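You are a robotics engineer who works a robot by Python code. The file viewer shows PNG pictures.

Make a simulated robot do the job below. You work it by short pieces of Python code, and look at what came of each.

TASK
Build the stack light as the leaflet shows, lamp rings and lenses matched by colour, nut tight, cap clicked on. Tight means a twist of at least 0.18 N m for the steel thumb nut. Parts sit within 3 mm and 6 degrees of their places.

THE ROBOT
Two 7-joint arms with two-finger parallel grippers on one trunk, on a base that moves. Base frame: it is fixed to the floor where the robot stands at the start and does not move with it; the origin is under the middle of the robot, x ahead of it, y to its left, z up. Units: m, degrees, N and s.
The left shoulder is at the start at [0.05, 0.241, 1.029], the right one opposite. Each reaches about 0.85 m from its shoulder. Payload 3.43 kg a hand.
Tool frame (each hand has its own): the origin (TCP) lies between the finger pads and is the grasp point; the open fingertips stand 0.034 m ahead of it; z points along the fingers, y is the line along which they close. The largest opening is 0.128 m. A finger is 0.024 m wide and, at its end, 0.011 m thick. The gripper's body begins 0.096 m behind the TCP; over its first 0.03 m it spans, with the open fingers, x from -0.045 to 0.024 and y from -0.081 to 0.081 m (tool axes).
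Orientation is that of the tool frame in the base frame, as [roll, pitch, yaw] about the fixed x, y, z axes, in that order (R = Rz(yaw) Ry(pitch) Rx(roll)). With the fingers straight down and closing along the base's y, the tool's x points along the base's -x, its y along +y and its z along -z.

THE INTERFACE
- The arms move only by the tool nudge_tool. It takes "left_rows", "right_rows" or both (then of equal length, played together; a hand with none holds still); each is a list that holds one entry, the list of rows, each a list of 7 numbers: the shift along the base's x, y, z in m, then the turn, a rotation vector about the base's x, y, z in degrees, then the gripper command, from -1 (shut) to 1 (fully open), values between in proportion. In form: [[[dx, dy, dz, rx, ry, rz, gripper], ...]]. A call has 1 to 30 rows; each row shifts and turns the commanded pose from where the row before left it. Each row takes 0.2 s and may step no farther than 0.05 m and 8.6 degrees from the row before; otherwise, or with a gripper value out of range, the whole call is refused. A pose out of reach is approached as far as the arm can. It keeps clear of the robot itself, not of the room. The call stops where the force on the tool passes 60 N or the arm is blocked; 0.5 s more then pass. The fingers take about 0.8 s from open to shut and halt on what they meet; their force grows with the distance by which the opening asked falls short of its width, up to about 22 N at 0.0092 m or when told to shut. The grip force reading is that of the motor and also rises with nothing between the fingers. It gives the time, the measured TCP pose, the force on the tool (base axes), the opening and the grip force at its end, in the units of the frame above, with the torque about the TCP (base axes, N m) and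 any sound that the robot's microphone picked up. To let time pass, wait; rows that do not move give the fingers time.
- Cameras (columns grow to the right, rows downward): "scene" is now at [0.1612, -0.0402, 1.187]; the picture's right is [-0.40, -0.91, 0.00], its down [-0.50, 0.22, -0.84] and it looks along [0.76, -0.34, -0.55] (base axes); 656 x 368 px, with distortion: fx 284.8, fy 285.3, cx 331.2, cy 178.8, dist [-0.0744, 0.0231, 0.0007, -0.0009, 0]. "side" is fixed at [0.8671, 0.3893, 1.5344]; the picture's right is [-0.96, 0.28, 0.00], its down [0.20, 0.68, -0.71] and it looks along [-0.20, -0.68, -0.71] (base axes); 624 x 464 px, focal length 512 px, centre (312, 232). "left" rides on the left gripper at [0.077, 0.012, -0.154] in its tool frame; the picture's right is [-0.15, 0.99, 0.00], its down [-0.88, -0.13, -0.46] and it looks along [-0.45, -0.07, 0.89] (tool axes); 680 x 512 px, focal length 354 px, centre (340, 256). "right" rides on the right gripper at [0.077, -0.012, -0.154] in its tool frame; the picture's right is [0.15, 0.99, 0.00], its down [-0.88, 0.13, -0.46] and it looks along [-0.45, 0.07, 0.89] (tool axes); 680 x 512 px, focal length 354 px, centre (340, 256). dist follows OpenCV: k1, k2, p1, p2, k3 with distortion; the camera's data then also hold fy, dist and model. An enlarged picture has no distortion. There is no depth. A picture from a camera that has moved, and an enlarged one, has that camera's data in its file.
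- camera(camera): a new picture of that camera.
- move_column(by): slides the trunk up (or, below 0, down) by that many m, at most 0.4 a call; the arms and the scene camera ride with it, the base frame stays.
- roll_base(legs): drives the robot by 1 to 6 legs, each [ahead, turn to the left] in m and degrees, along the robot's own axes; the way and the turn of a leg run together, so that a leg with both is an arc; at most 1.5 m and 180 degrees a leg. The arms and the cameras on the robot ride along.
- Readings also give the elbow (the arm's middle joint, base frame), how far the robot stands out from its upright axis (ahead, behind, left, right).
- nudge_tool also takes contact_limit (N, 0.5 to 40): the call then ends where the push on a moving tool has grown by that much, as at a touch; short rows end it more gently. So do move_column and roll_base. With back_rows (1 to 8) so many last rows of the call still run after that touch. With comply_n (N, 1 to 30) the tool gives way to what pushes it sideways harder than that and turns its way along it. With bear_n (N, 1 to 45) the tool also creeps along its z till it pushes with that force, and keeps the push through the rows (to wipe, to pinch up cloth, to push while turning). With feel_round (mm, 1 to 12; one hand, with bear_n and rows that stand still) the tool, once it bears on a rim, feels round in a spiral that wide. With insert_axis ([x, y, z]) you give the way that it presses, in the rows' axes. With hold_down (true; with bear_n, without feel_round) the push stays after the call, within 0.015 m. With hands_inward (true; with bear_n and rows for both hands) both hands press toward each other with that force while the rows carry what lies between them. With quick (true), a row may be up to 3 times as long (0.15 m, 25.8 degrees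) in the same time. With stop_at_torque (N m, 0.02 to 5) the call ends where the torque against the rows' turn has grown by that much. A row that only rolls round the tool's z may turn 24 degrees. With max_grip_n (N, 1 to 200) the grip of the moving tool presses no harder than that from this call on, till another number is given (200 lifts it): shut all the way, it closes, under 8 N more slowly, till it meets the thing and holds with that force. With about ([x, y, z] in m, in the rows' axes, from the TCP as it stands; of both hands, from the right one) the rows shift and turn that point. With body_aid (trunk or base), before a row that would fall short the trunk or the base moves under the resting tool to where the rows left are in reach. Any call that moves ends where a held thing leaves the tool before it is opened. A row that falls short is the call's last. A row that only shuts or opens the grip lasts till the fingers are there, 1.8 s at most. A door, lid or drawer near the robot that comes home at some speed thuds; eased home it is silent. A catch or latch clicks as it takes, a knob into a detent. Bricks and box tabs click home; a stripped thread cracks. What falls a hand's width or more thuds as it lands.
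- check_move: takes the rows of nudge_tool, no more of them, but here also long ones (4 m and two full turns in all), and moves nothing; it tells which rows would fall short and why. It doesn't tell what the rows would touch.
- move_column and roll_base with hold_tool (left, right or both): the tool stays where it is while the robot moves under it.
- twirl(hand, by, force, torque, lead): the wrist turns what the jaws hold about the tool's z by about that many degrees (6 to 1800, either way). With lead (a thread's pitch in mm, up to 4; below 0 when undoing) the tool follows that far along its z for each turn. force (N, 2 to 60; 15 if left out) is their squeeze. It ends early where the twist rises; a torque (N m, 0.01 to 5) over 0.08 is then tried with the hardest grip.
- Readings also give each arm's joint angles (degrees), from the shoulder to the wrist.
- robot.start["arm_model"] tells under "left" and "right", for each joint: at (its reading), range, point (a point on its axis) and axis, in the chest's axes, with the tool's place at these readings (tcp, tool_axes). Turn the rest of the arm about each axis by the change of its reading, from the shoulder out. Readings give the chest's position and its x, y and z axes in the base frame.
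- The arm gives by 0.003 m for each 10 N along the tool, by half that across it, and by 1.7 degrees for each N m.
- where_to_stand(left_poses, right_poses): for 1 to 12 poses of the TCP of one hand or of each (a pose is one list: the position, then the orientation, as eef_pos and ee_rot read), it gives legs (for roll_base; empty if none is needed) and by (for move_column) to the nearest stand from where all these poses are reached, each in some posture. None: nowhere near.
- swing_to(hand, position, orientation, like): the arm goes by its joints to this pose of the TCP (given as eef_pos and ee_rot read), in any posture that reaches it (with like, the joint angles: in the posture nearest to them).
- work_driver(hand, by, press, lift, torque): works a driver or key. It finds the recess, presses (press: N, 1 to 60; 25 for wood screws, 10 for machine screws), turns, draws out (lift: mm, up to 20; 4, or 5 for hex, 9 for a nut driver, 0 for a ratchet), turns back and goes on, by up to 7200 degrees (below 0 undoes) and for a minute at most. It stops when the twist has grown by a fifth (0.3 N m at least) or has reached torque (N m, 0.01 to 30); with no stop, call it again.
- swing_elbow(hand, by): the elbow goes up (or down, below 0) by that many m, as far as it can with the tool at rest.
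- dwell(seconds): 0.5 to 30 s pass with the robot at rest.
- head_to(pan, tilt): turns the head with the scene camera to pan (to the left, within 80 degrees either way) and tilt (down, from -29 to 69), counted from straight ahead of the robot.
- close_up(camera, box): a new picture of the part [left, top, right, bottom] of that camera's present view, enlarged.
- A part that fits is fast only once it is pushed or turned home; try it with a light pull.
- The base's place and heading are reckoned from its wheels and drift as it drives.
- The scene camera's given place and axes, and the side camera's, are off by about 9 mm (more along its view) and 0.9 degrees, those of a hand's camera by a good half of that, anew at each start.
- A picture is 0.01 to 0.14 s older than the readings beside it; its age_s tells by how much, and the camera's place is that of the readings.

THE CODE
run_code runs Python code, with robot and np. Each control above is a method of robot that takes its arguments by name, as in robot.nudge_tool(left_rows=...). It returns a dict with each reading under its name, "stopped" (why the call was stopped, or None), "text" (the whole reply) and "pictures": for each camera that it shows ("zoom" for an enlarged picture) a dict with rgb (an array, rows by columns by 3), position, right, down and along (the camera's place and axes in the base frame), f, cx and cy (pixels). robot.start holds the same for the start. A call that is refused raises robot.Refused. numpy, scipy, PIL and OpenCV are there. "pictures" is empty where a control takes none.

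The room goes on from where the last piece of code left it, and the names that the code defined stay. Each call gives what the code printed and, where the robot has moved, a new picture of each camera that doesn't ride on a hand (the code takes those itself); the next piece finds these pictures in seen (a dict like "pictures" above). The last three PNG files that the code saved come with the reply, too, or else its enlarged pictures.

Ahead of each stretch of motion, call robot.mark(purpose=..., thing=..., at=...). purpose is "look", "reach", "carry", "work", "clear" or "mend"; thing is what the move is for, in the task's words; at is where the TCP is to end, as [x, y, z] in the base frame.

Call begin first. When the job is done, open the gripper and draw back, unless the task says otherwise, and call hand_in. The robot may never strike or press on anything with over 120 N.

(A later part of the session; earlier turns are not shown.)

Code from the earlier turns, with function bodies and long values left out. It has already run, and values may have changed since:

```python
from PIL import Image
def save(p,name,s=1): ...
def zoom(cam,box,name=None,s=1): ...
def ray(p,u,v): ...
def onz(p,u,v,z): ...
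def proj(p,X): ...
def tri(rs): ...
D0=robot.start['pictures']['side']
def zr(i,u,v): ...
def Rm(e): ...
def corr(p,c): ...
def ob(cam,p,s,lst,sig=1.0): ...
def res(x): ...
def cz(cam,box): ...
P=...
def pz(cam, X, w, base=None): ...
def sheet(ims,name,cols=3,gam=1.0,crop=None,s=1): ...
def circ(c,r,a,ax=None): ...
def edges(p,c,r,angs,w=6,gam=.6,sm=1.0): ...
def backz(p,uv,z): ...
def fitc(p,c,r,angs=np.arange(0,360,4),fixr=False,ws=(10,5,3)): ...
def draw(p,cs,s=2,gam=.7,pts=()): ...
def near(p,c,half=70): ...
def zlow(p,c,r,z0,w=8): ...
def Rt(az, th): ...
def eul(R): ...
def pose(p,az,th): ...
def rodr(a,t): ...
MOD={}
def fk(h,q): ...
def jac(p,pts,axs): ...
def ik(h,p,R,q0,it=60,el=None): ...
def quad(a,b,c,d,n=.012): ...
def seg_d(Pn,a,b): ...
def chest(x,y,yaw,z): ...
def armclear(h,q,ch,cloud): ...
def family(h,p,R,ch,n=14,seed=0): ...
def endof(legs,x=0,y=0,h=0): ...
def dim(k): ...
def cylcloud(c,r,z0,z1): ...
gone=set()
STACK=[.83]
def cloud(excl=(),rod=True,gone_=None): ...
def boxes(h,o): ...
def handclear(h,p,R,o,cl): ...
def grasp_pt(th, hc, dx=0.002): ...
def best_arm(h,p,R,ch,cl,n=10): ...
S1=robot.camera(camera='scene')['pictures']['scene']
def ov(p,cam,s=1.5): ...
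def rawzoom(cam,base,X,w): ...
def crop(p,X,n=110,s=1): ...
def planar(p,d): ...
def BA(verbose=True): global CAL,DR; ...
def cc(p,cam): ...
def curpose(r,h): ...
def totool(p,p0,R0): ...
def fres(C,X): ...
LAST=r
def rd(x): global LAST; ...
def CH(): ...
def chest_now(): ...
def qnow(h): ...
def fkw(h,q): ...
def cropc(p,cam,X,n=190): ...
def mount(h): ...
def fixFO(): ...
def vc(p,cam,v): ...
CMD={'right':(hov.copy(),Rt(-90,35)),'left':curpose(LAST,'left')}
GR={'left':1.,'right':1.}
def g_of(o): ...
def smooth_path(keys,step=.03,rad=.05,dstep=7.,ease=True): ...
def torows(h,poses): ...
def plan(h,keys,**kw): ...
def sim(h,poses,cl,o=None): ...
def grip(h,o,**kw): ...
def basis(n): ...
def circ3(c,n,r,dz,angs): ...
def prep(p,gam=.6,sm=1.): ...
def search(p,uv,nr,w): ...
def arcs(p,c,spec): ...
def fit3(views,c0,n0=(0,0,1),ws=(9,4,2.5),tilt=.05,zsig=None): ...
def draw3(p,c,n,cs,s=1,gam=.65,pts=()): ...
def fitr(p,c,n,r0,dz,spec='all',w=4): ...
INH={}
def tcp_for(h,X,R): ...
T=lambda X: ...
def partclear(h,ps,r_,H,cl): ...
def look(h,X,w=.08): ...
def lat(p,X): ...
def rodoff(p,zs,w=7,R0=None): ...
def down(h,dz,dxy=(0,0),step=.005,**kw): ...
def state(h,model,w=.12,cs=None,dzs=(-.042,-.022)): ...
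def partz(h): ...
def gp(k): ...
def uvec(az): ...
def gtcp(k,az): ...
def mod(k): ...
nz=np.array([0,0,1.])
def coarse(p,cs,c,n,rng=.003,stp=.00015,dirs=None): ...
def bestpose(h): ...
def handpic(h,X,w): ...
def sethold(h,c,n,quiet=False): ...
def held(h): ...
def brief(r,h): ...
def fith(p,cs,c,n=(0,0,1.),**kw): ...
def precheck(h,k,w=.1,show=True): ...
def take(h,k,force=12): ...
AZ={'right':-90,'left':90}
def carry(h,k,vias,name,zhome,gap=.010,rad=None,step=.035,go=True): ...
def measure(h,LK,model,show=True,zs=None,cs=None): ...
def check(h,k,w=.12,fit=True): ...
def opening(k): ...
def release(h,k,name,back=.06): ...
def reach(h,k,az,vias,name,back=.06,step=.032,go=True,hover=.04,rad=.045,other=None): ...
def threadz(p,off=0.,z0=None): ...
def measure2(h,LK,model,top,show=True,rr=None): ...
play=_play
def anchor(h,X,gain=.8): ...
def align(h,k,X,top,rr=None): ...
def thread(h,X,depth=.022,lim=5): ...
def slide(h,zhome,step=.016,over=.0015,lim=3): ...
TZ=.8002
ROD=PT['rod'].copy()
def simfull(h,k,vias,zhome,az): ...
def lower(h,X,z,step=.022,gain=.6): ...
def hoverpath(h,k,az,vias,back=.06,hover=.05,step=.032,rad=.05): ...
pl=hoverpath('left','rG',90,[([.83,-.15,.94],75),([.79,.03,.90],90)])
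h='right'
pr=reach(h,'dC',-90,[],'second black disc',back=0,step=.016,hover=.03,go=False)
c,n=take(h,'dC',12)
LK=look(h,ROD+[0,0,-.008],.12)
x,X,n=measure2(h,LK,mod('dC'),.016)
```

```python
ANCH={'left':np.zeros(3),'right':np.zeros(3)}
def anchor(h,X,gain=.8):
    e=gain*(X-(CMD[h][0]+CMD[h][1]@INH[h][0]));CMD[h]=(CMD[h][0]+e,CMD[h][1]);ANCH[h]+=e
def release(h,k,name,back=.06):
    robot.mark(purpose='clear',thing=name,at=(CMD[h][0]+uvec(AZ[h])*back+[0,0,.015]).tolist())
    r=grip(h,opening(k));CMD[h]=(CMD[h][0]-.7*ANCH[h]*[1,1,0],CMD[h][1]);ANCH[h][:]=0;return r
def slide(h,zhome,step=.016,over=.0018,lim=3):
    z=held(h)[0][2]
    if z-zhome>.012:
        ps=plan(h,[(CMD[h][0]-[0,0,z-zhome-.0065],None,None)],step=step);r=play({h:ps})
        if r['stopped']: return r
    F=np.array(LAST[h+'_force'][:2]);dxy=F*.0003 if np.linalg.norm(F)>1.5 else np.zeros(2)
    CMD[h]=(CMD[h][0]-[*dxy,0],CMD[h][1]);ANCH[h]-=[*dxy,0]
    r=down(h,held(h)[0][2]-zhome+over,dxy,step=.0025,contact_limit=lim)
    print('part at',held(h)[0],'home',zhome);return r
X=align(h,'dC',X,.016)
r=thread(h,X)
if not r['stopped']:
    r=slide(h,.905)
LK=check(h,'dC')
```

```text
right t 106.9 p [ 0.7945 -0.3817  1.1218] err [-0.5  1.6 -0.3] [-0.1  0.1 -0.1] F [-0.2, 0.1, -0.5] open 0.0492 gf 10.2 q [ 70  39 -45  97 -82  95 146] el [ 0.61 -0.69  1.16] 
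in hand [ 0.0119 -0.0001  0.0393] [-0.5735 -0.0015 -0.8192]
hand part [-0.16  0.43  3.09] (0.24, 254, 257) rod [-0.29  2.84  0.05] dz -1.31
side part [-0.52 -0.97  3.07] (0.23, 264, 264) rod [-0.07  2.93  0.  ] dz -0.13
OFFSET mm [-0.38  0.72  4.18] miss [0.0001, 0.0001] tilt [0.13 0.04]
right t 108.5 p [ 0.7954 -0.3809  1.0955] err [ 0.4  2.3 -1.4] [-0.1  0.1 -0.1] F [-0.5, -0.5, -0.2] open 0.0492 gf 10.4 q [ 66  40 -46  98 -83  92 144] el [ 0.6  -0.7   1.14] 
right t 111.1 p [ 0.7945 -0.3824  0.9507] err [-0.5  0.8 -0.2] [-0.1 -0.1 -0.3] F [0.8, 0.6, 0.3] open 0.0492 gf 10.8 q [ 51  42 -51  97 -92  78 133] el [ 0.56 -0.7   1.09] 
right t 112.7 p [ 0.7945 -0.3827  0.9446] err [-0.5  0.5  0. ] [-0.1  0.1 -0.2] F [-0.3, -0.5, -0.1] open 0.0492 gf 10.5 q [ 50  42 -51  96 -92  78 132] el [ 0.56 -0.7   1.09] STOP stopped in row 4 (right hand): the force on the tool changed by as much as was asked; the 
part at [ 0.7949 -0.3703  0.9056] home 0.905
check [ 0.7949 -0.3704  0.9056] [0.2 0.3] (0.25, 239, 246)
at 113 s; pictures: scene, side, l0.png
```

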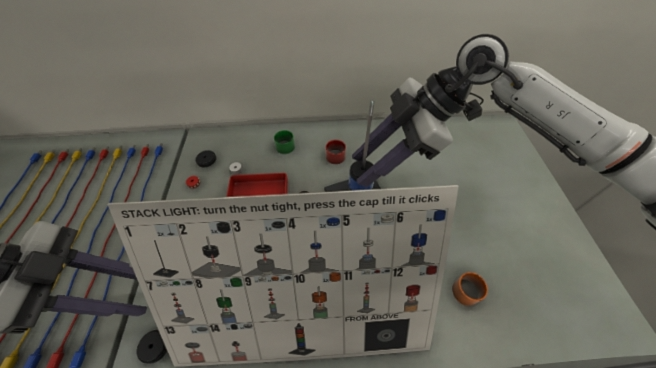

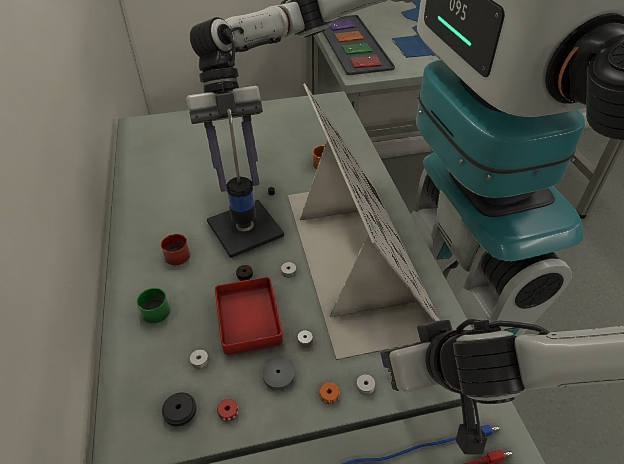

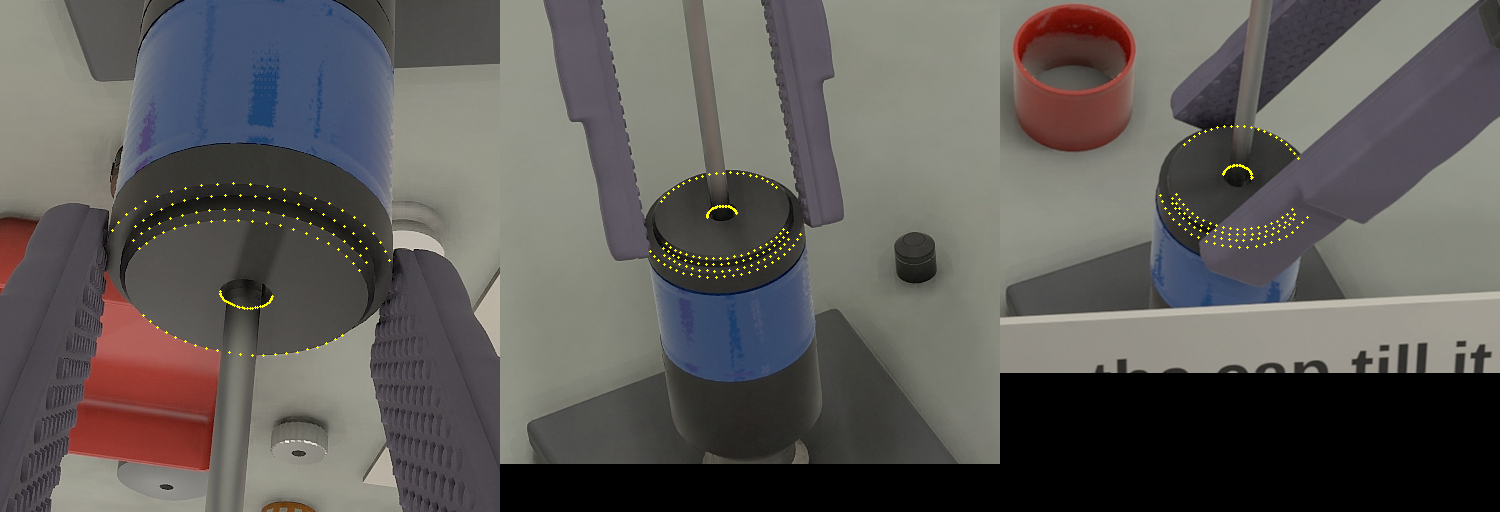

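```python
STACK[0]=.921
r=release('right','dC','second black disc')
pr=hoverpath('right','LO',-90,[([.72,-.53,.92],-90)],hover=.06)
h='left';pl=reach(h,'rG',90,[],'green lamp ring',back=0,step=.016,hover=.03,go=False)
robot.mark(purpose='reach',thing='green lamp ring (left hand) and orange lens (right hand)',at=gtcp('rG',90).tolist())
r=play({'right':pr,'left':[(CMD[h][0],CMD[h][1],GR[h])]*(len(pr)-len(pl))+pl})
p,c,n,sh=precheck(h,'rG',.08)
def stackview(z,name='l1.png',w=.12):
    a=cc(rawzoom('side',D0,[ROD[0],ROD[1],z],w),'side');b=cc(rawzoom('scene',S1,[ROD[0],ROD[1],z],w),'scene')
    sheet([a['rgb'],b['rgb']],name,2,.65,crop=(130,0,530,464),s=1.5);return a,b
a,b=stackview(.9);c_=coarse(a,mod('d'),np.array([ROD[0],ROD[1],.905]),nz);print('disc from the side',c_-[ROD[0],ROD[1],0])
```

```text
right t 114.0 p [ 0.7946 -0.382   0.9436] err [-0.4  1.2 -1. ] [-0.1  0.1 -0.3] F [0.35, 0.03, -0.27] open 0.066 gf 0.1 q [ 50  42 -51  96 -92  78 132] el [ 0.56 -0.7   1.09] 
sim right 10 rows; hand 0.04 @ 0 arm 0.128 @ 0 ikerr 0.0 q [ 14. 101. -51. 127. -60.  41.  96.] min [ 14.  52. -51.  98. -85.  41.  96.] max [ 47. 101. -39. 127. -60.  80. 125.]
sim left 5 rows; hand 0.011 @ 4 arm 0.109 @ 4 ikerr 0.0001 q [  63.   84. -101.  109.  -63.   46.   91.] min [  63.   84. -101.  109.  -63.   46.   91.] max [ 67.  89. -98. 113. -63.  52.  94.]
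right t 117.4 p [ 0.5791 -0.5577  0.9057] err [ 1.2 -1.4  0.8] [-0.1  0.1 -0.2] F [0.7, -0.5, 0.4] open 0.066 gf 0.0 q [ 16 101 -52 127 -60  41  96] el [ 0.37 -0.82  1.28] 
left t 117.4 p [0.6216 0.0341 0.8374] err [ 0.5 -3.1  0.7] [-0.  -0.1 -0.2] F [-0.3, 0.1, -0.1] open 0.0438 gf 0.1 q [  62   84 -100  109  -64   46   91] el [0.4  0.28 1.2 ] 
rG seen [0.6202 0.0248 0.7995] (0.25, 189, 189) in tool [ 0.0141 -0.0014  0.0364] want [0.011  0.     0.0369] shift [-1.4  2.8 -1.3]
disc from the side [-0.0001  0.      0.9062]
at 117 s; pictures: scene, side, l0.png, l1.png
```

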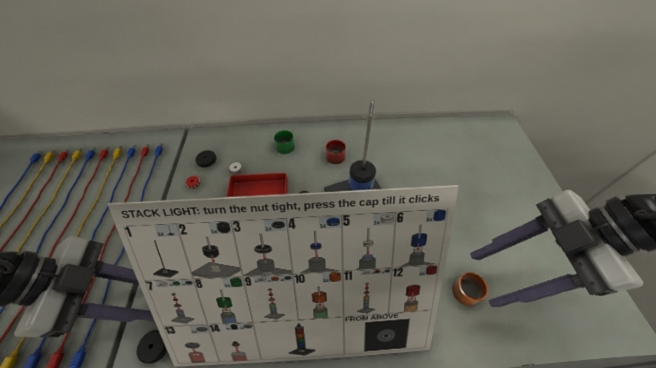

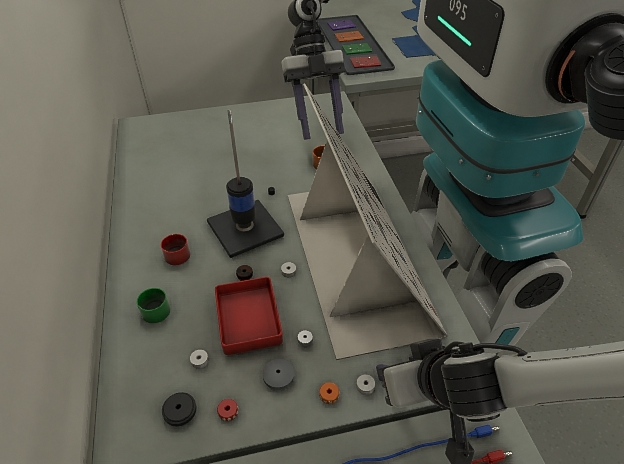

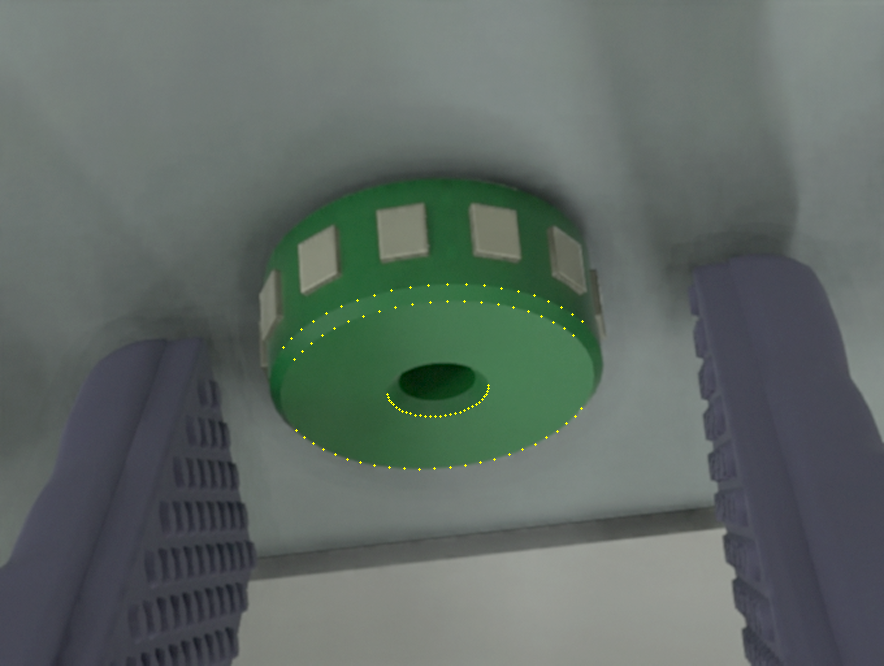

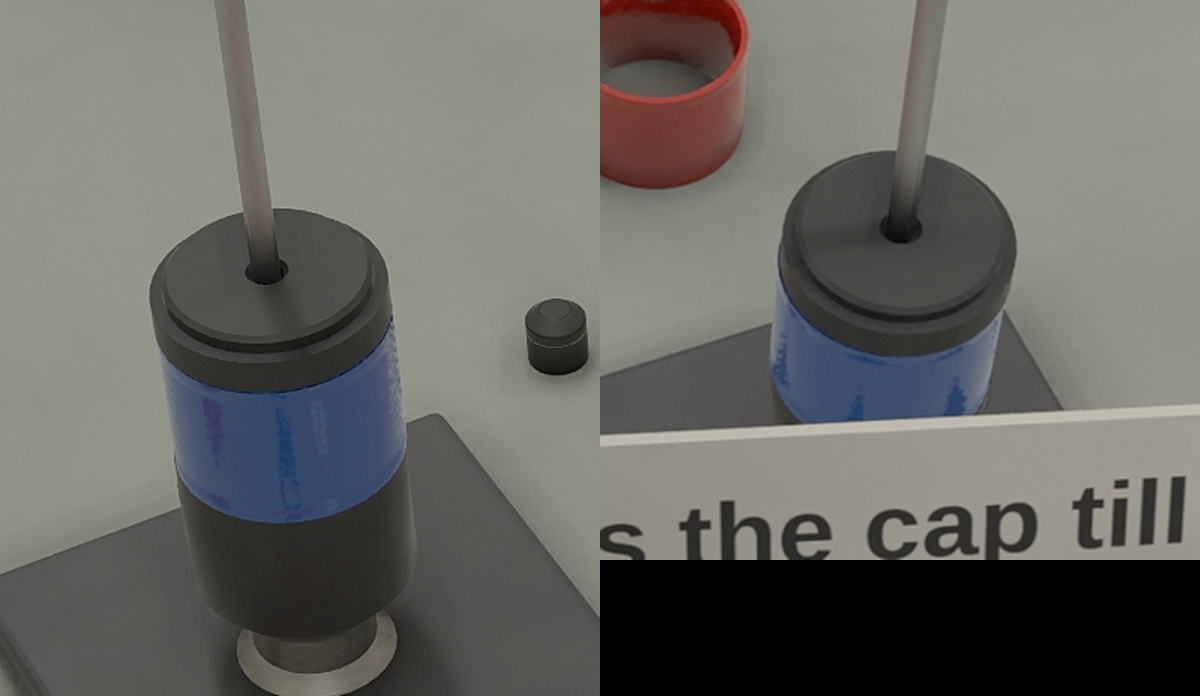

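```python
def take(h,k,force=12,sh=None):
    p0,R0=CMD[h];ps=[]
    if sh is not None and np.linalg.norm(sh)>.0015:
        d=.8*np.array(sh);d[2]=max(d[2]*.7,-.0012);p0=p0+d;ps=[(p0,R0,GR[h])];CMD[h]=(CMD[h][0]-.5*d,R0);p0=p0-.5*d;ps=[(p0,R0,GR[h])]
    r=play({h:ps+[(p0,R0,-1.)]},max_grip_n=force)
    c0=np.array([*P[k][:2],TZ]);p=handpic(h,c0+[0,0,dim(k)[1]/2],.09 if dim(k)[0]>.02 else .065)
    c,n,q=fith(p,mod(k),c0);print('held',c,np.round(np.degrees(n[:2]),1),q);sethold(h,c,n);gone.add(k)
    Image.fromarray(draw3(p,c,n,mod(k),1)).save('l1.png')
    return c,n
c,n=take(h,'rG',10,sh)
r=carry(h,'rG',[([c[0]+.008,c[1]+.008,.86],90),([.77,.02,.96],85),([.81,-.28,1.115],68)],'green lamp ring',.9215,gap=.006,rad=[.03,.08,.04])
LK=look(h,ROD+[0,0,-.008],.11);x,X,n=measure2(h,LK,mod('rG'),.013,rr=.015)
```

```text
left t 118.9 p [0.6212 0.0374 0.8363] err [ 0.6 -0.9 -0.1] [-0.   0.  -0.2] F [0.0, -0.1, 0.3] open 0.0285 gf 8.4 q [  62   84 -100  109  -63   46   91] el [0.4  0.28 1.2 ] 
held [0.6208 0.0262 0.8   ] [ 0.1 -0.2] (0.26, 188, 189)
in hand [0.0112 0.0001 0.0365] [-0.5759  0.0014 -0.8175]
sim left 21 rows; hand 0.018 @ 0 arm 0.113 @ 0 ikerr 0.0 q [ 96.   7. -84.  62. -58.  82. 120.] min [ 64.   7. -99.  62. -63.  48.  92.] max [ 98.  88. -82. 112. -56.  85. 120.]
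part clear [0.027 0.043 0.064 0.083 0.096 0.105 0.11  0.109 0.108 0.106 0.106 0.109 0.114 0.12  0.127 0.111 0.084 0.054 0.026 0.017 0.008]
left t 123.6 p [ 0.8007 -0.3607  1.1207] err [ 0.8 -1.  -1.6] [-0.  0. -0.] F [0.6, -0.1, -0.6] open 0.0284 gf 10.6 q [ 96   7 -84  61 -57  81 119] el [ 0.67 -0.01  1.27] 
in hand [0.0112 0.0001 0.0366] [-0.5769  0.0006 -0.8168]
hand part [ 0.19 -0.32  5.49] (0.25, 188, 190) rod [-1.08  2.95  0.02] dz -0.44
side part [ 0.79 -0.79  5.49] (0.01, 164, 166) rod [-0.07  2.93  0.  ] dz -0.06
OFFSET mm [ 0.77 -1.46  5.33] miss [0.0001, 0.0001] tilt [-0.07 -0.23]
at 124 s; pictures: scene, side, l1.png, l0.png
```

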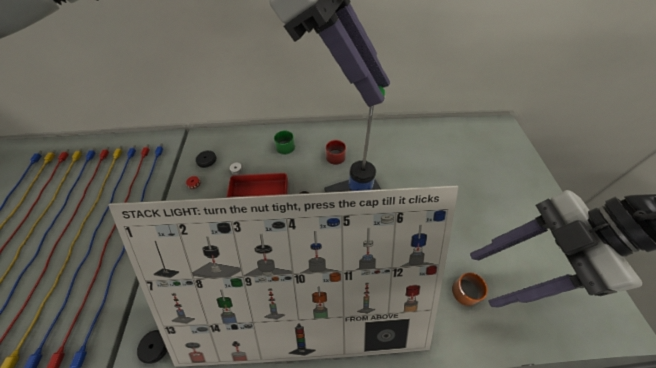

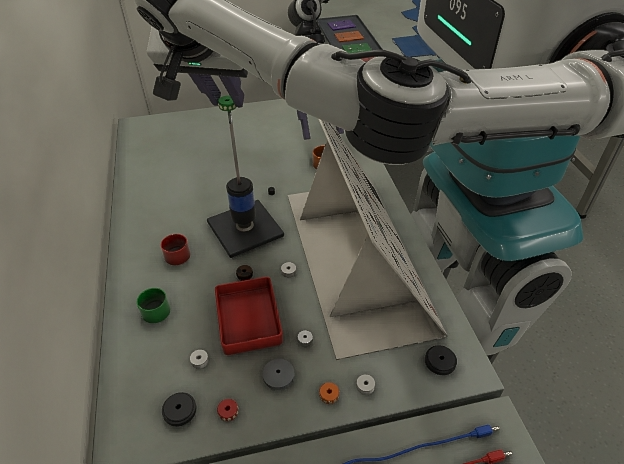

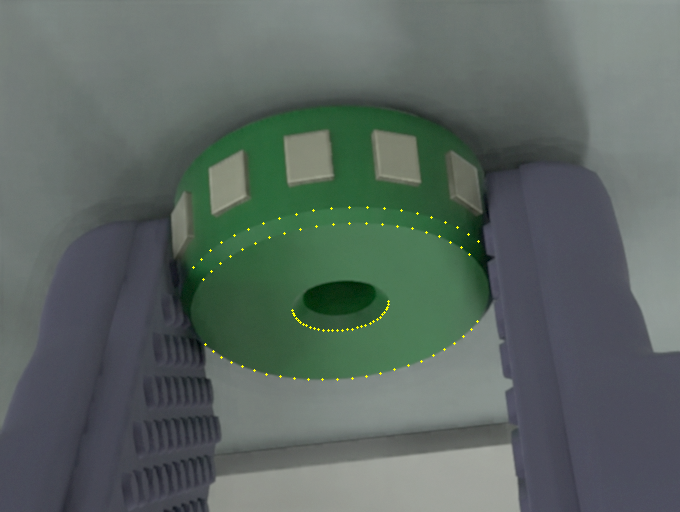

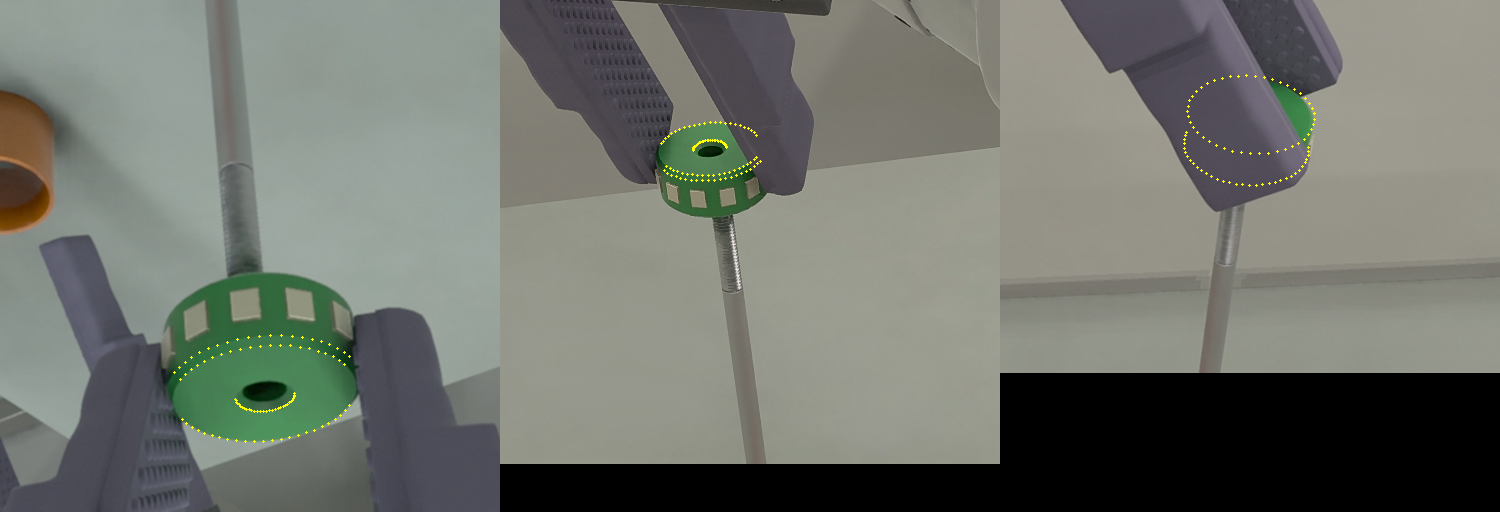

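```python
X=X+[0,.0003,0]
r=thread(h,X)
if not r['stopped']:
    r=slide(h,.9215)
LK=check(h,'rG')
```

```text
left t 125.3 p [ 0.8009 -0.3584  1.093 ] err [ 0.9  1.3 -1.3] [-0.1  0.1 -0.1] F [0.7, -0.1, 0.4] open 0.0284 gf 10.7 q [ 94   8 -85  63 -58  79 119] el [ 0.67 -0.    1.25] 
left t 127.7 p [ 0.7991 -0.3592  0.9646] err [-0.9  0.5 -0.2] [-0.1  0.   0. ] F [0.6, -0.8, -0.2] open 0.0284 gf 10.8 q [ 82   8 -91  62 -64  69 112] el [ 0.67 -0.    1.19] 
left t 129.3 p [ 0.7994 -0.358   0.9596] err [-0.6  1.7  0. ] [-0.1  0.   0. ] F [-0.1, -0.2, 0.5] open 0.0284 gf 10.4 q [ 81   7 -91  62 -64  69 111] el [ 0.67 -0.01  1.18] STOP stopped in row 4 (left hand): the force on the tool changed by as much as was asked; the c
part at [ 0.7948 -0.37    0.9232] home 0.9215
check [ 0.7947 -0.3702  0.9231] [-0.1 -0.2] (0.24, 154, 156)
at 129 s; pictures: scene, side, l0.png
```

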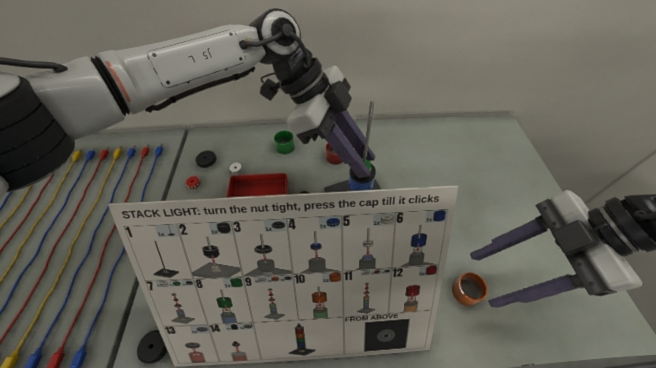

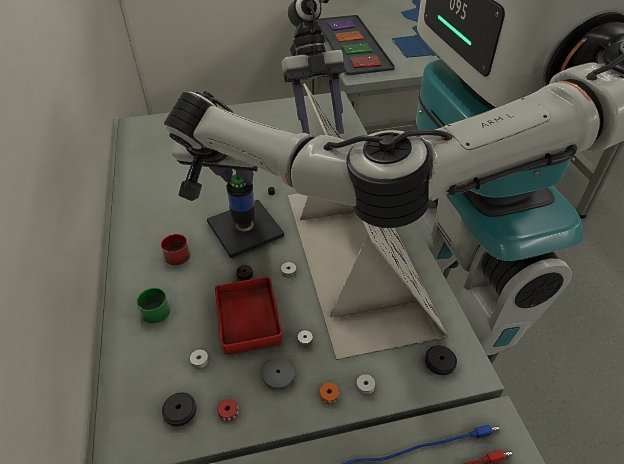

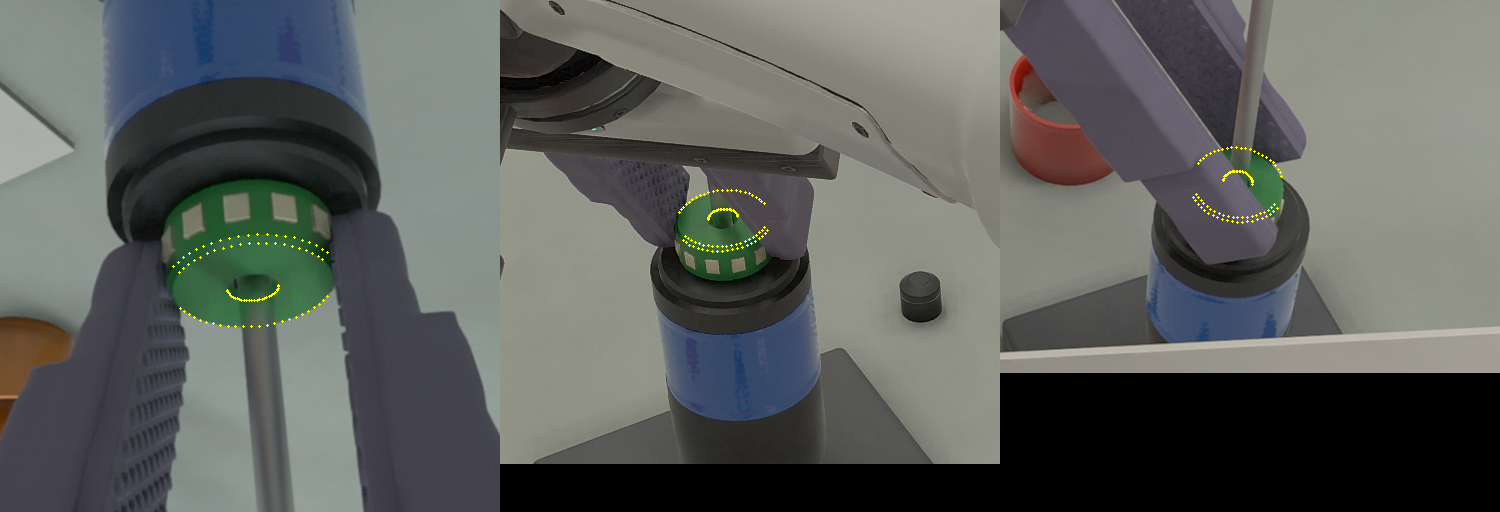

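```python
STACK[0]=.935
r=release('left','rG','green lamp ring')
for az in(25,35,45,55,65):
    try: print(az,end=' ');reach(h,'sC',az,[([.765,-.245,.90],az)],'',go=False,step=.022)
    except RuntimeError as e: print('   ',e)
```

```text
left t 131.3 p [ 0.7989 -0.3589  0.9588] err [-1.1  0.8 -0.8] [-0.1  0.   0. ] F [0.03, 0.07, -0.23] open 0.0442 gf 0.0 q [ 81   8 -91  62 -64  69 112] el [ 0.67 -0.01  1.18] 
25 sim left 13 rows; hand 0.019 @ 0 arm 0.0 @ 12 ikerr 0.0001 q [ 71.  10. -96.  52. -68.  86.  62.] min [ 71.   7. -96.  49. -68.  72.  62.] max [ 82.  14. -89.  63. -61.  95. 108.]
    too close
35 sim left 12 rows; hand 0.019 @ 0 arm 0.001 @ 11 ikerr 0.0001 q [ 70.  16. -95.  60. -67.  80.  72.] min [ 70.  13. -95.  58. -67.  72.  72.] max [ 82.  17. -90.  63. -62.  89. 108.]
    too close
45 sim left 11 rows; hand 0.019 @ 0 arm 0.003 @ 10 ikerr 0.0001 q [ 70.  21. -94.  67. -67.  74.  82.] min [ 70.  14. -94.  63. -67.  72.  82.] max [ 82.  23. -90.  71. -62.  82. 108.]
    too close
55 sim left 11 rows; hand 0.018 @ 10 arm 0.004 @ 10 ikerr 0.0001 q [ 69.  26. -95.  75. -68.  66.  92.] min [ 69.  14. -95.  64. -68.  66.  92.] max [ 82.  28. -90.  78. -63.  75. 108.]
    too close
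65 sim left 11 rows; hand 0.015 @ 10 arm 0.002 @ 10 ikerr 0.0001 q [ 69.  31. -96.  82. -70.  58. 103.] min [ 69.  14. -96.  64. -70.  58. 103.] max [ 82.  33. -90.  86. -63.  72. 108.]
    too close
at 131 s; pictures: scene, side
```

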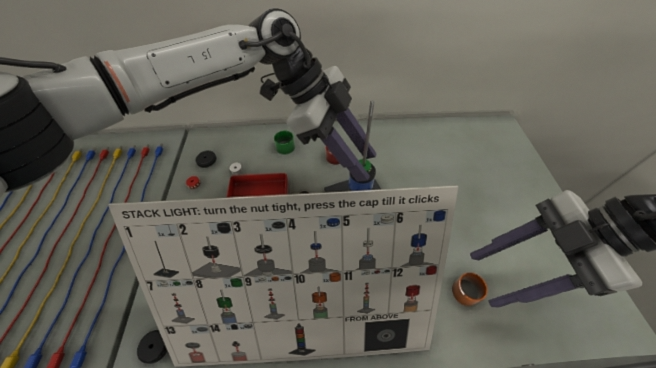

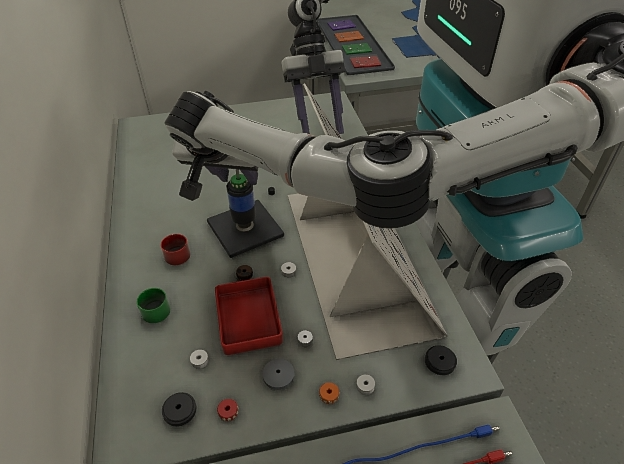

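```python
def raised(h,dz,q=None):
    q=qnow(h) if q is None else q;p,R,pts,axs=fk(h,q);z0=pts[3][2];lim=MOD[h]['lim']
    for i in range(400):
        pp,RR,pts,axs=fk(h,q)
        if abs(pts[3][2]-z0-dz)<.001: break
        nv=np.linalg.svd(jac(pp,pts,axs))[2][-1];sg=np.sign((fk(h,q+nv*1e-3)[2][3][2]-pts[3][2])*(z0+dz-pts[3][2]))
        q,e=ik(h,p,R,np.clip(q+sg*nv*.01,lim[:,0],lim[:,1]))
    return q
_qnow=qnow
for dz in(.03,.05,.07):
    qq=raised('left',dz,_qnow('left'));print('dz',dz,np.round(np.degrees(qq)))
    qnow=lambda h:qq
    for k,az,via in(('sC',35,[([.765,-.245,.90],35)]),('sC',55,[([.765,-.245,.90],55)]),('LG',120,[([.93,-.22,.92],105)]),('LR',105,[([.9,-.3,.92],100)])):
        try: print(k,az,end=' ');reach(h,k,az,via,'',go=False,step=.022)
        except RuntimeError as e: pass
qnow=_qnow
```

```text
dz 0.03 [  88.    7. -102.   62.  -52.   63.  108.]
sC 35 sim left 12 rows; hand 0.019 @ 0 arm 0.016 @ 11 ikerr 0.0001 q [  76.   15. -106.   60.  -57.   75.   70.] min [  76.   13. -106.   58.  -57.   67.   70.] max [  88.   17. -101.   63.  -51.   84.  104.]
sC 55 sim left 11 rows; hand 0.018 @ 10 arm 0.016 @ 10 ikerr 0.0001 q [  76.   25. -107.   75.  -58.   60.   89.] min [  76.   13. -107.   64.  -58.   60.   89.] max [  89.   27. -102.   78.  -51.   69.  104.]
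LG 120 sim left 15 rows; hand 0.022 @ 0 arm 0.034 @ 14 ikerr 0.0001 q [  77.   14. -108.   42.  -54.   39.  130.] min [  77.   11. -110.   42.  -56.   39.  103.] max [  90.   24. -101.   65.  -51.   68.  136.]
LR 105 sim left 13 rows; hand 0.022 @ 0 arm 0.022 @ 12 ikerr 0.0001 q [  75.    0. -107.   36.  -55.   44.  124.] min [  75.    0. -109.   36.  -56.   44.  102.] max [  91.   16. -101.   67.  -51.   69.  134.]
dz 0.05 [  92.    6. -110.   62.  -44.   60.  105.]
sC 35 sim left 12 rows; hand 0.019 @ 0 arm 0.027 @ 11 ikerr 0.0001 q [  79.   14. -113.   60.  -50.   72.   67.] min [  79.   11. -113.   58.  -50.   64.   67.] max [  93.   15. -109.   63.  -43.   82.  101.]
sC 55 sim left 11 rows; hand 0.018 @ 10 arm 0.024 @ 10 ikerr 0.0001 q [  81.   23. -115.   75.  -50.   56.   85.] min [  81.   12. -115.   64.  -50.   56.   85.] max [  93.   25. -110.   78.  -43.   65.  101.]
LG 120 sim left 15 rows; hand 0.022 @ 0 arm 0.042 @ 14 ikerr 0.0001 q [  80.   13. -117.   42.  -43.   37.  127.] min [  80.   10. -120.   42.  -45.   36.  100.] max [  95.   22. -109.   65.  -42.   65.  132.]
LR 105 sim left 13 rows; hand 0.022 @ 0 arm 0.031 @ 12 ikerr 0.0001 q [  78.   -1. -115.   36.  -44.   42.  121.] min [  78.   -1. -118.   36.  -45.   41.   99.] max [  96.   15. -109.   67.  -42.   66.  130.]
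dz 0.07 [  96.    4. -118.   62.  -34.   57.  100.]
sC 35 sim left 12 rows; hand 0.019 @ 0 arm 0.038 @ 11 ikerr 0.0001 q [  83.   12. -121.   60.  -42.   69.   64.] min [  83.   10. -121.   58.  -42.   61.   64.] max [  97.   14. -117.   63.  -34.   79.   97.]
sC 55 sim left 11 rows; hand 0.018 @ 10 arm 0.032 @ 10 ikerr 0.0001 q [  86.   21. -123.   75.  -41.   53.   81.] min [  86.   10. -123.   64.  -41.   53.   81.] max [  97.   23. -118.   78.  -34.   62.   96.]
LG 120 sim left 15 rows; hand 0.022 @ 0 arm 0.049 @ 14 ikerr 0.0001 q [  83.   11. -126.   42.  -31.   35.  122.] min [  83.    9. -129.   42.  -33.   34.   96.] max [  99.   20. -117.   65.  -31.   62.  126.]
LR 105 sim left 13 rows; hand 0.022 @ 0 arm 0.04 @ 12 ikerr 0.0001 q [  80.   -2. -124.   36.  -32.   40.  117.] min [  80.   -2. -126.   36.  -33.   38.   95.] max [ 100.   13. -117.   67.  -32.   63.  124.]
at 131 s; pictures: none, as the robot has not moved
```

```python
R=Rt(38,35);t=gtcp('sC',38);g=g_of(opening('sC'))
ps=plan(h,[(CMD[h][0]+uvec(65)*.06+[0,0,.01],None,None),(t+[.012,.008,.095],R,g)],step=.024,rad=.03)
a=sim(h,ps[2:],cloud(['sC']));assert a[1]>.025 and a[0]>.01
robot.mark(purpose='reach',thing='second white spacer',at=t.tolist())
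r=play({h:ps})
r=rd(robot.swing_elbow(hand=h,by=.08));brief(r,h)
ps=reach(h,'sC',38,[],'second white spacer',back=0,step=.018,go=False)
```

```text
sim left 7 rows; hand 0.019 @ 0 arm 0.059 @ 6 ikerr 0.0001 q [ 79.  21. -91.  69. -63.  85.  81.] min [ 79.  14. -91.  62. -63.  72.  81.] max [ 82.  21. -90.  69. -62.  85. 107.]
left t 134.0 p [ 0.757  -0.2202  0.9306] err [-1.2  0.1 -1.1] [-0.2 -0.  -0.2] F [0.4, 0.3, -0.1] open 0.0411 gf 0.0 q [ 78  21 -91  69 -63  85  81] el [0.65 0.07 1.17] 
left t 135.4 p [ 0.7579 -0.2217  0.9312] err [-0.3 -1.4 -0.5] [-0.2 -0.  -0.2] F [-0.6, -0.6, 0.0] open 0.0411 gf 0.0 q [  97   16 -124   69  -33   72   68] el [0.66 0.04 1.26] 
sim left 7 rows; hand 0.027 @ 6 arm 0.044 @ 6 ikerr 0.0001 q [  86.   12. -127.   62.  -35.   66.   64.] min [  86.   12. -127.   62.  -35.   66.   64.] max [  96.   15. -125.   68.  -33.   71.   68.]
at 135 s; pictures: scene, side
```

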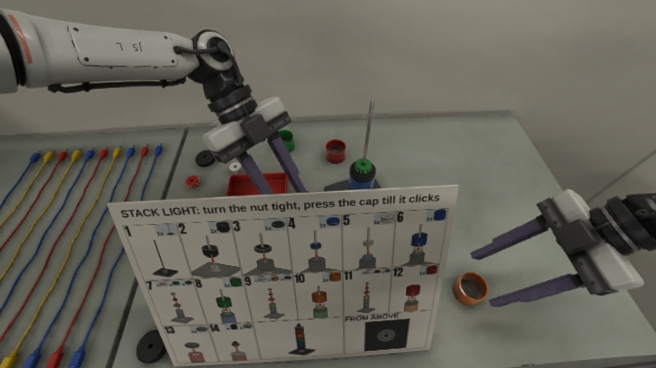

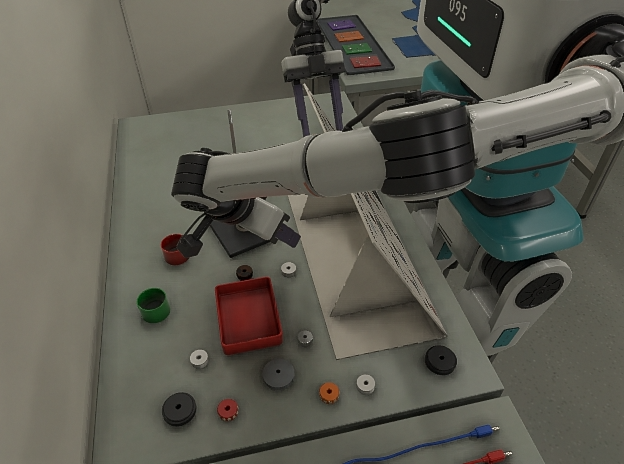

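```python
r=play({h:ps})
p,c,n,sh=precheck(h,'sC',.08)
```

```text
left t 137.1 p [ 0.7454 -0.2288  0.8355] err [-0.8 -0.5 -1.2] [-0.2 -0.  -0.1] F [-0.1, 0.5, -0.9] open 0.0411 gf 0.1 q [  85   12 -126   62  -36   66   64] el [0.67 0.02 1.2 ] 
sC seen [ 0.7375 -0.2353  0.8003] (0.02, 90, 90) in tool [0.0118 0.0001 0.0357] want [0.011  0.     0.0369] shift [1.1 0.7 0.5]
at 137 s; pictures: scene, side, l0.png
```

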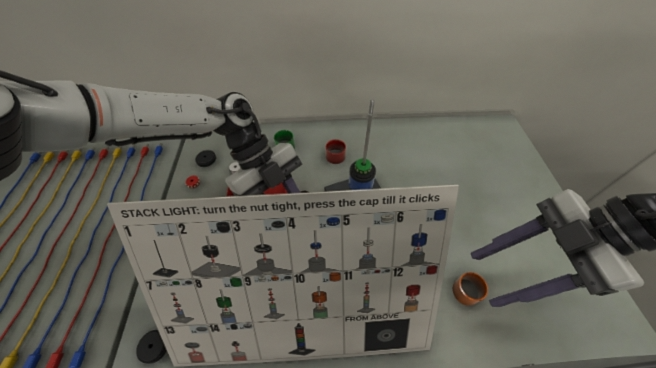

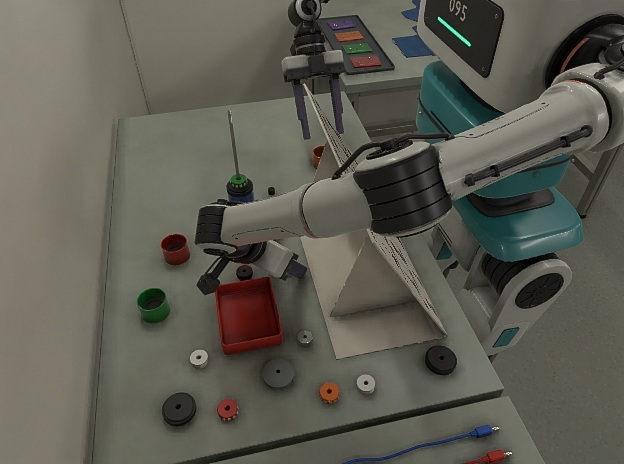

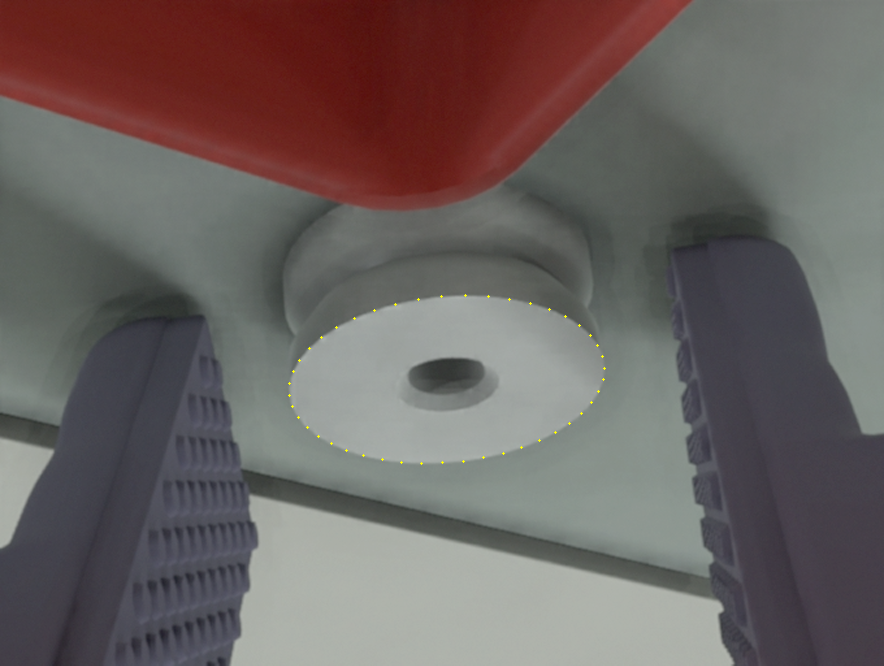

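```python
c,n=take(h,'sC',10)
r=carry(h,'sC',[([c[0]+.004,c[1]-.002,.88],38),([.785,-.30,1.115],62)],'second white spacer',.9345,gap=.006)
LK=look(h,ROD+[0,0,-.008],.11);x,X,n=measure2(h,LK,mod('sC'),.012)
```

```text
left t 138.5 p [ 0.7458 -0.2274  0.836 ] err [-0.4  0.9 -0.7] [-0.2  0.1 -0.3] F [0.28, 0.03, 0.05] open 0.0275 gf 8.1 q [  85   12 -126   62  -36   66   64] el [0.67 0.02 1.2 ] 
held [ 0.7369 -0.2352  0.8003] [-0.1 -0.1] (0.07, 77, 77)
in hand [0.0113 0.     0.0364] [-0.5778  0.0012 -0.8162]
sim left 13 rows; hand 0.017 @ 12 arm 0.055 @ 0 ikerr 0.0 q [ 114.    3. -118.   61.  -22.   70.  104.] min [  88.    3. -125.   61.  -36.   67.   66.] max [ 118.   16. -117.   73.  -21.   73.  104.]
part clear [0.035 0.041 0.065 0.093 0.084 0.087 0.088 0.078 0.068 0.054 0.028 0.017 0.008]
left t 141.6 p [ 0.7994 -0.3605  1.122 ] err [-0.5 -0.6 -0.2] [-0.1  0.1 -0.4] F [0.4, -0.4, -0.7] open 0.0275 gf 8.7 q [ 114    3 -118   61  -22   69  104] el [ 0.65 -0.03  1.35] 
in hand [0.0116 0.0001 0.0357] [-0.5796  0.0023 -0.8149]
hand part [0.09 0.4  6.36] (0.04, 78, 81) rod [-0.32  2.96  0.  ] dz -0.85
side part [-0.11 -0.13  6.36] (0.01, 64, 65) rod [-0.07  2.93  0.  ] dz -0.13
OFFSET mm [-0.12 -0.58  6.44] miss [0.0002, 0.0002] tilt [-0.   -0.41]
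at 142 s; pictures: scene, side, l1.png, l0.png
```

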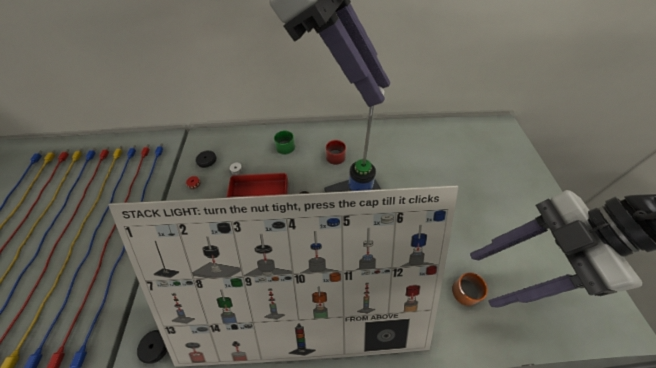

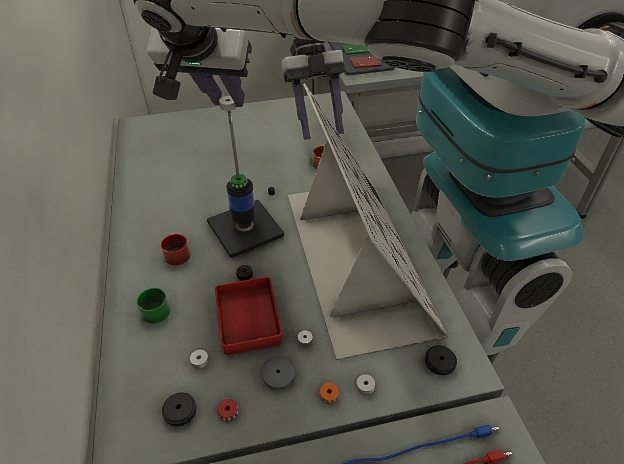

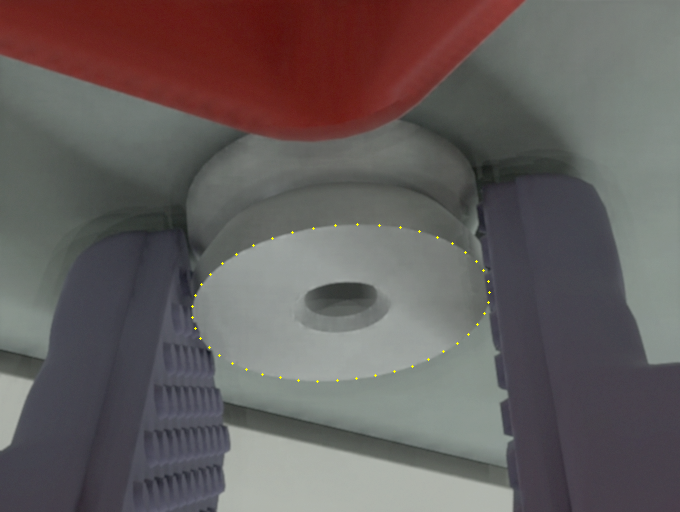

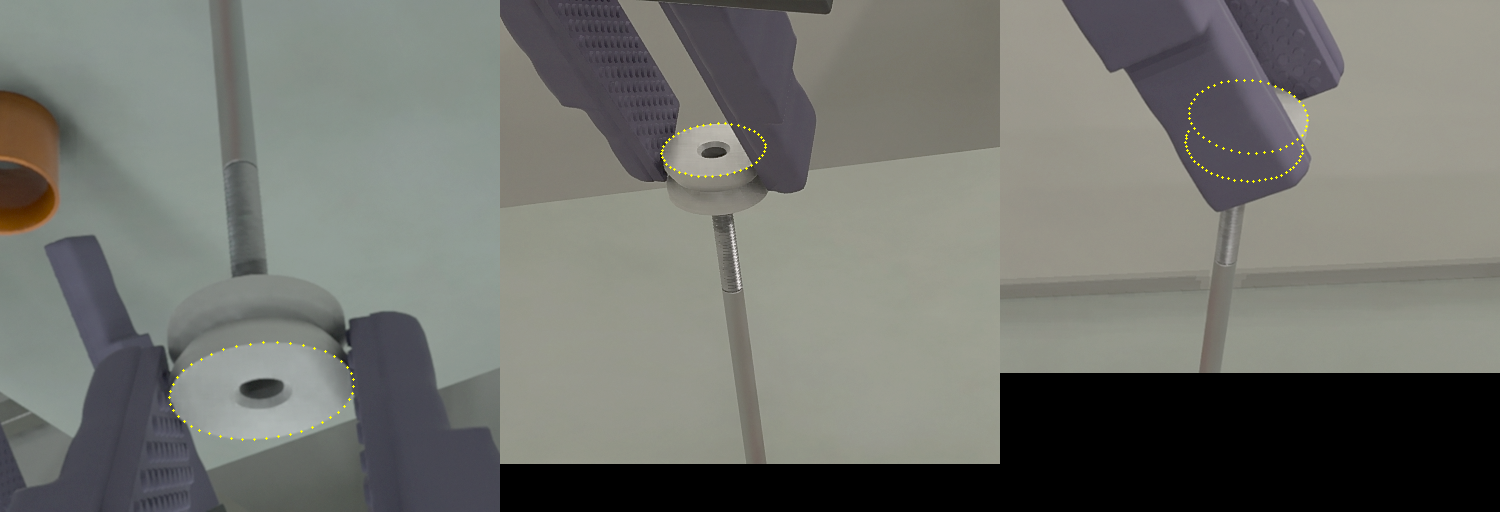

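```python
r=thread(h,X)
if not r['stopped']:
    r=slide(h,.935)
LK=check(h,'sC')
```

```text
left t 143.3 p [ 0.7995 -0.3595  1.0916] err [-0.1  1.  -2.2] [-0.1  0.  -0.3] F [-0.4, 0.0, -0.6] open 0.0275 gf 8.6 q [ 112    4 -119   63  -23   66  103] el [ 0.66 -0.03  1.34] 
left t 145.5 p [ 0.7995 -0.3599  0.9772] err [-0.1  0.6 -0.8] [-0.1  0.1 -0.4] F [-0.6, -0.3, -0.3] open 0.0275 gf 8.3 q [ 100    2 -122   62  -27   57   98] el [ 0.67 -0.03  1.27] 
left t 147.0 p [ 0.7991 -0.36    0.9715] err [-0.5  0.5  0. ] [-0.1  0.  -0.3] F [0.0, 1.0, 0.6] open 0.0275 gf 8.0 q [  99    2 -122   62  -27   57   98] el [ 0.67 -0.03  1.27] STOP stopped in row 4 (left hand): the force on the tool changed by as much as was asked; the c
part at [ 0.7948 -0.3703  0.9356] home 0.935
check [ 0.7946 -0.3707  0.9354] [ 0.  -0.1] (0.23, 73, 83)
at 147 s; pictures: scene, side, l0.png
```

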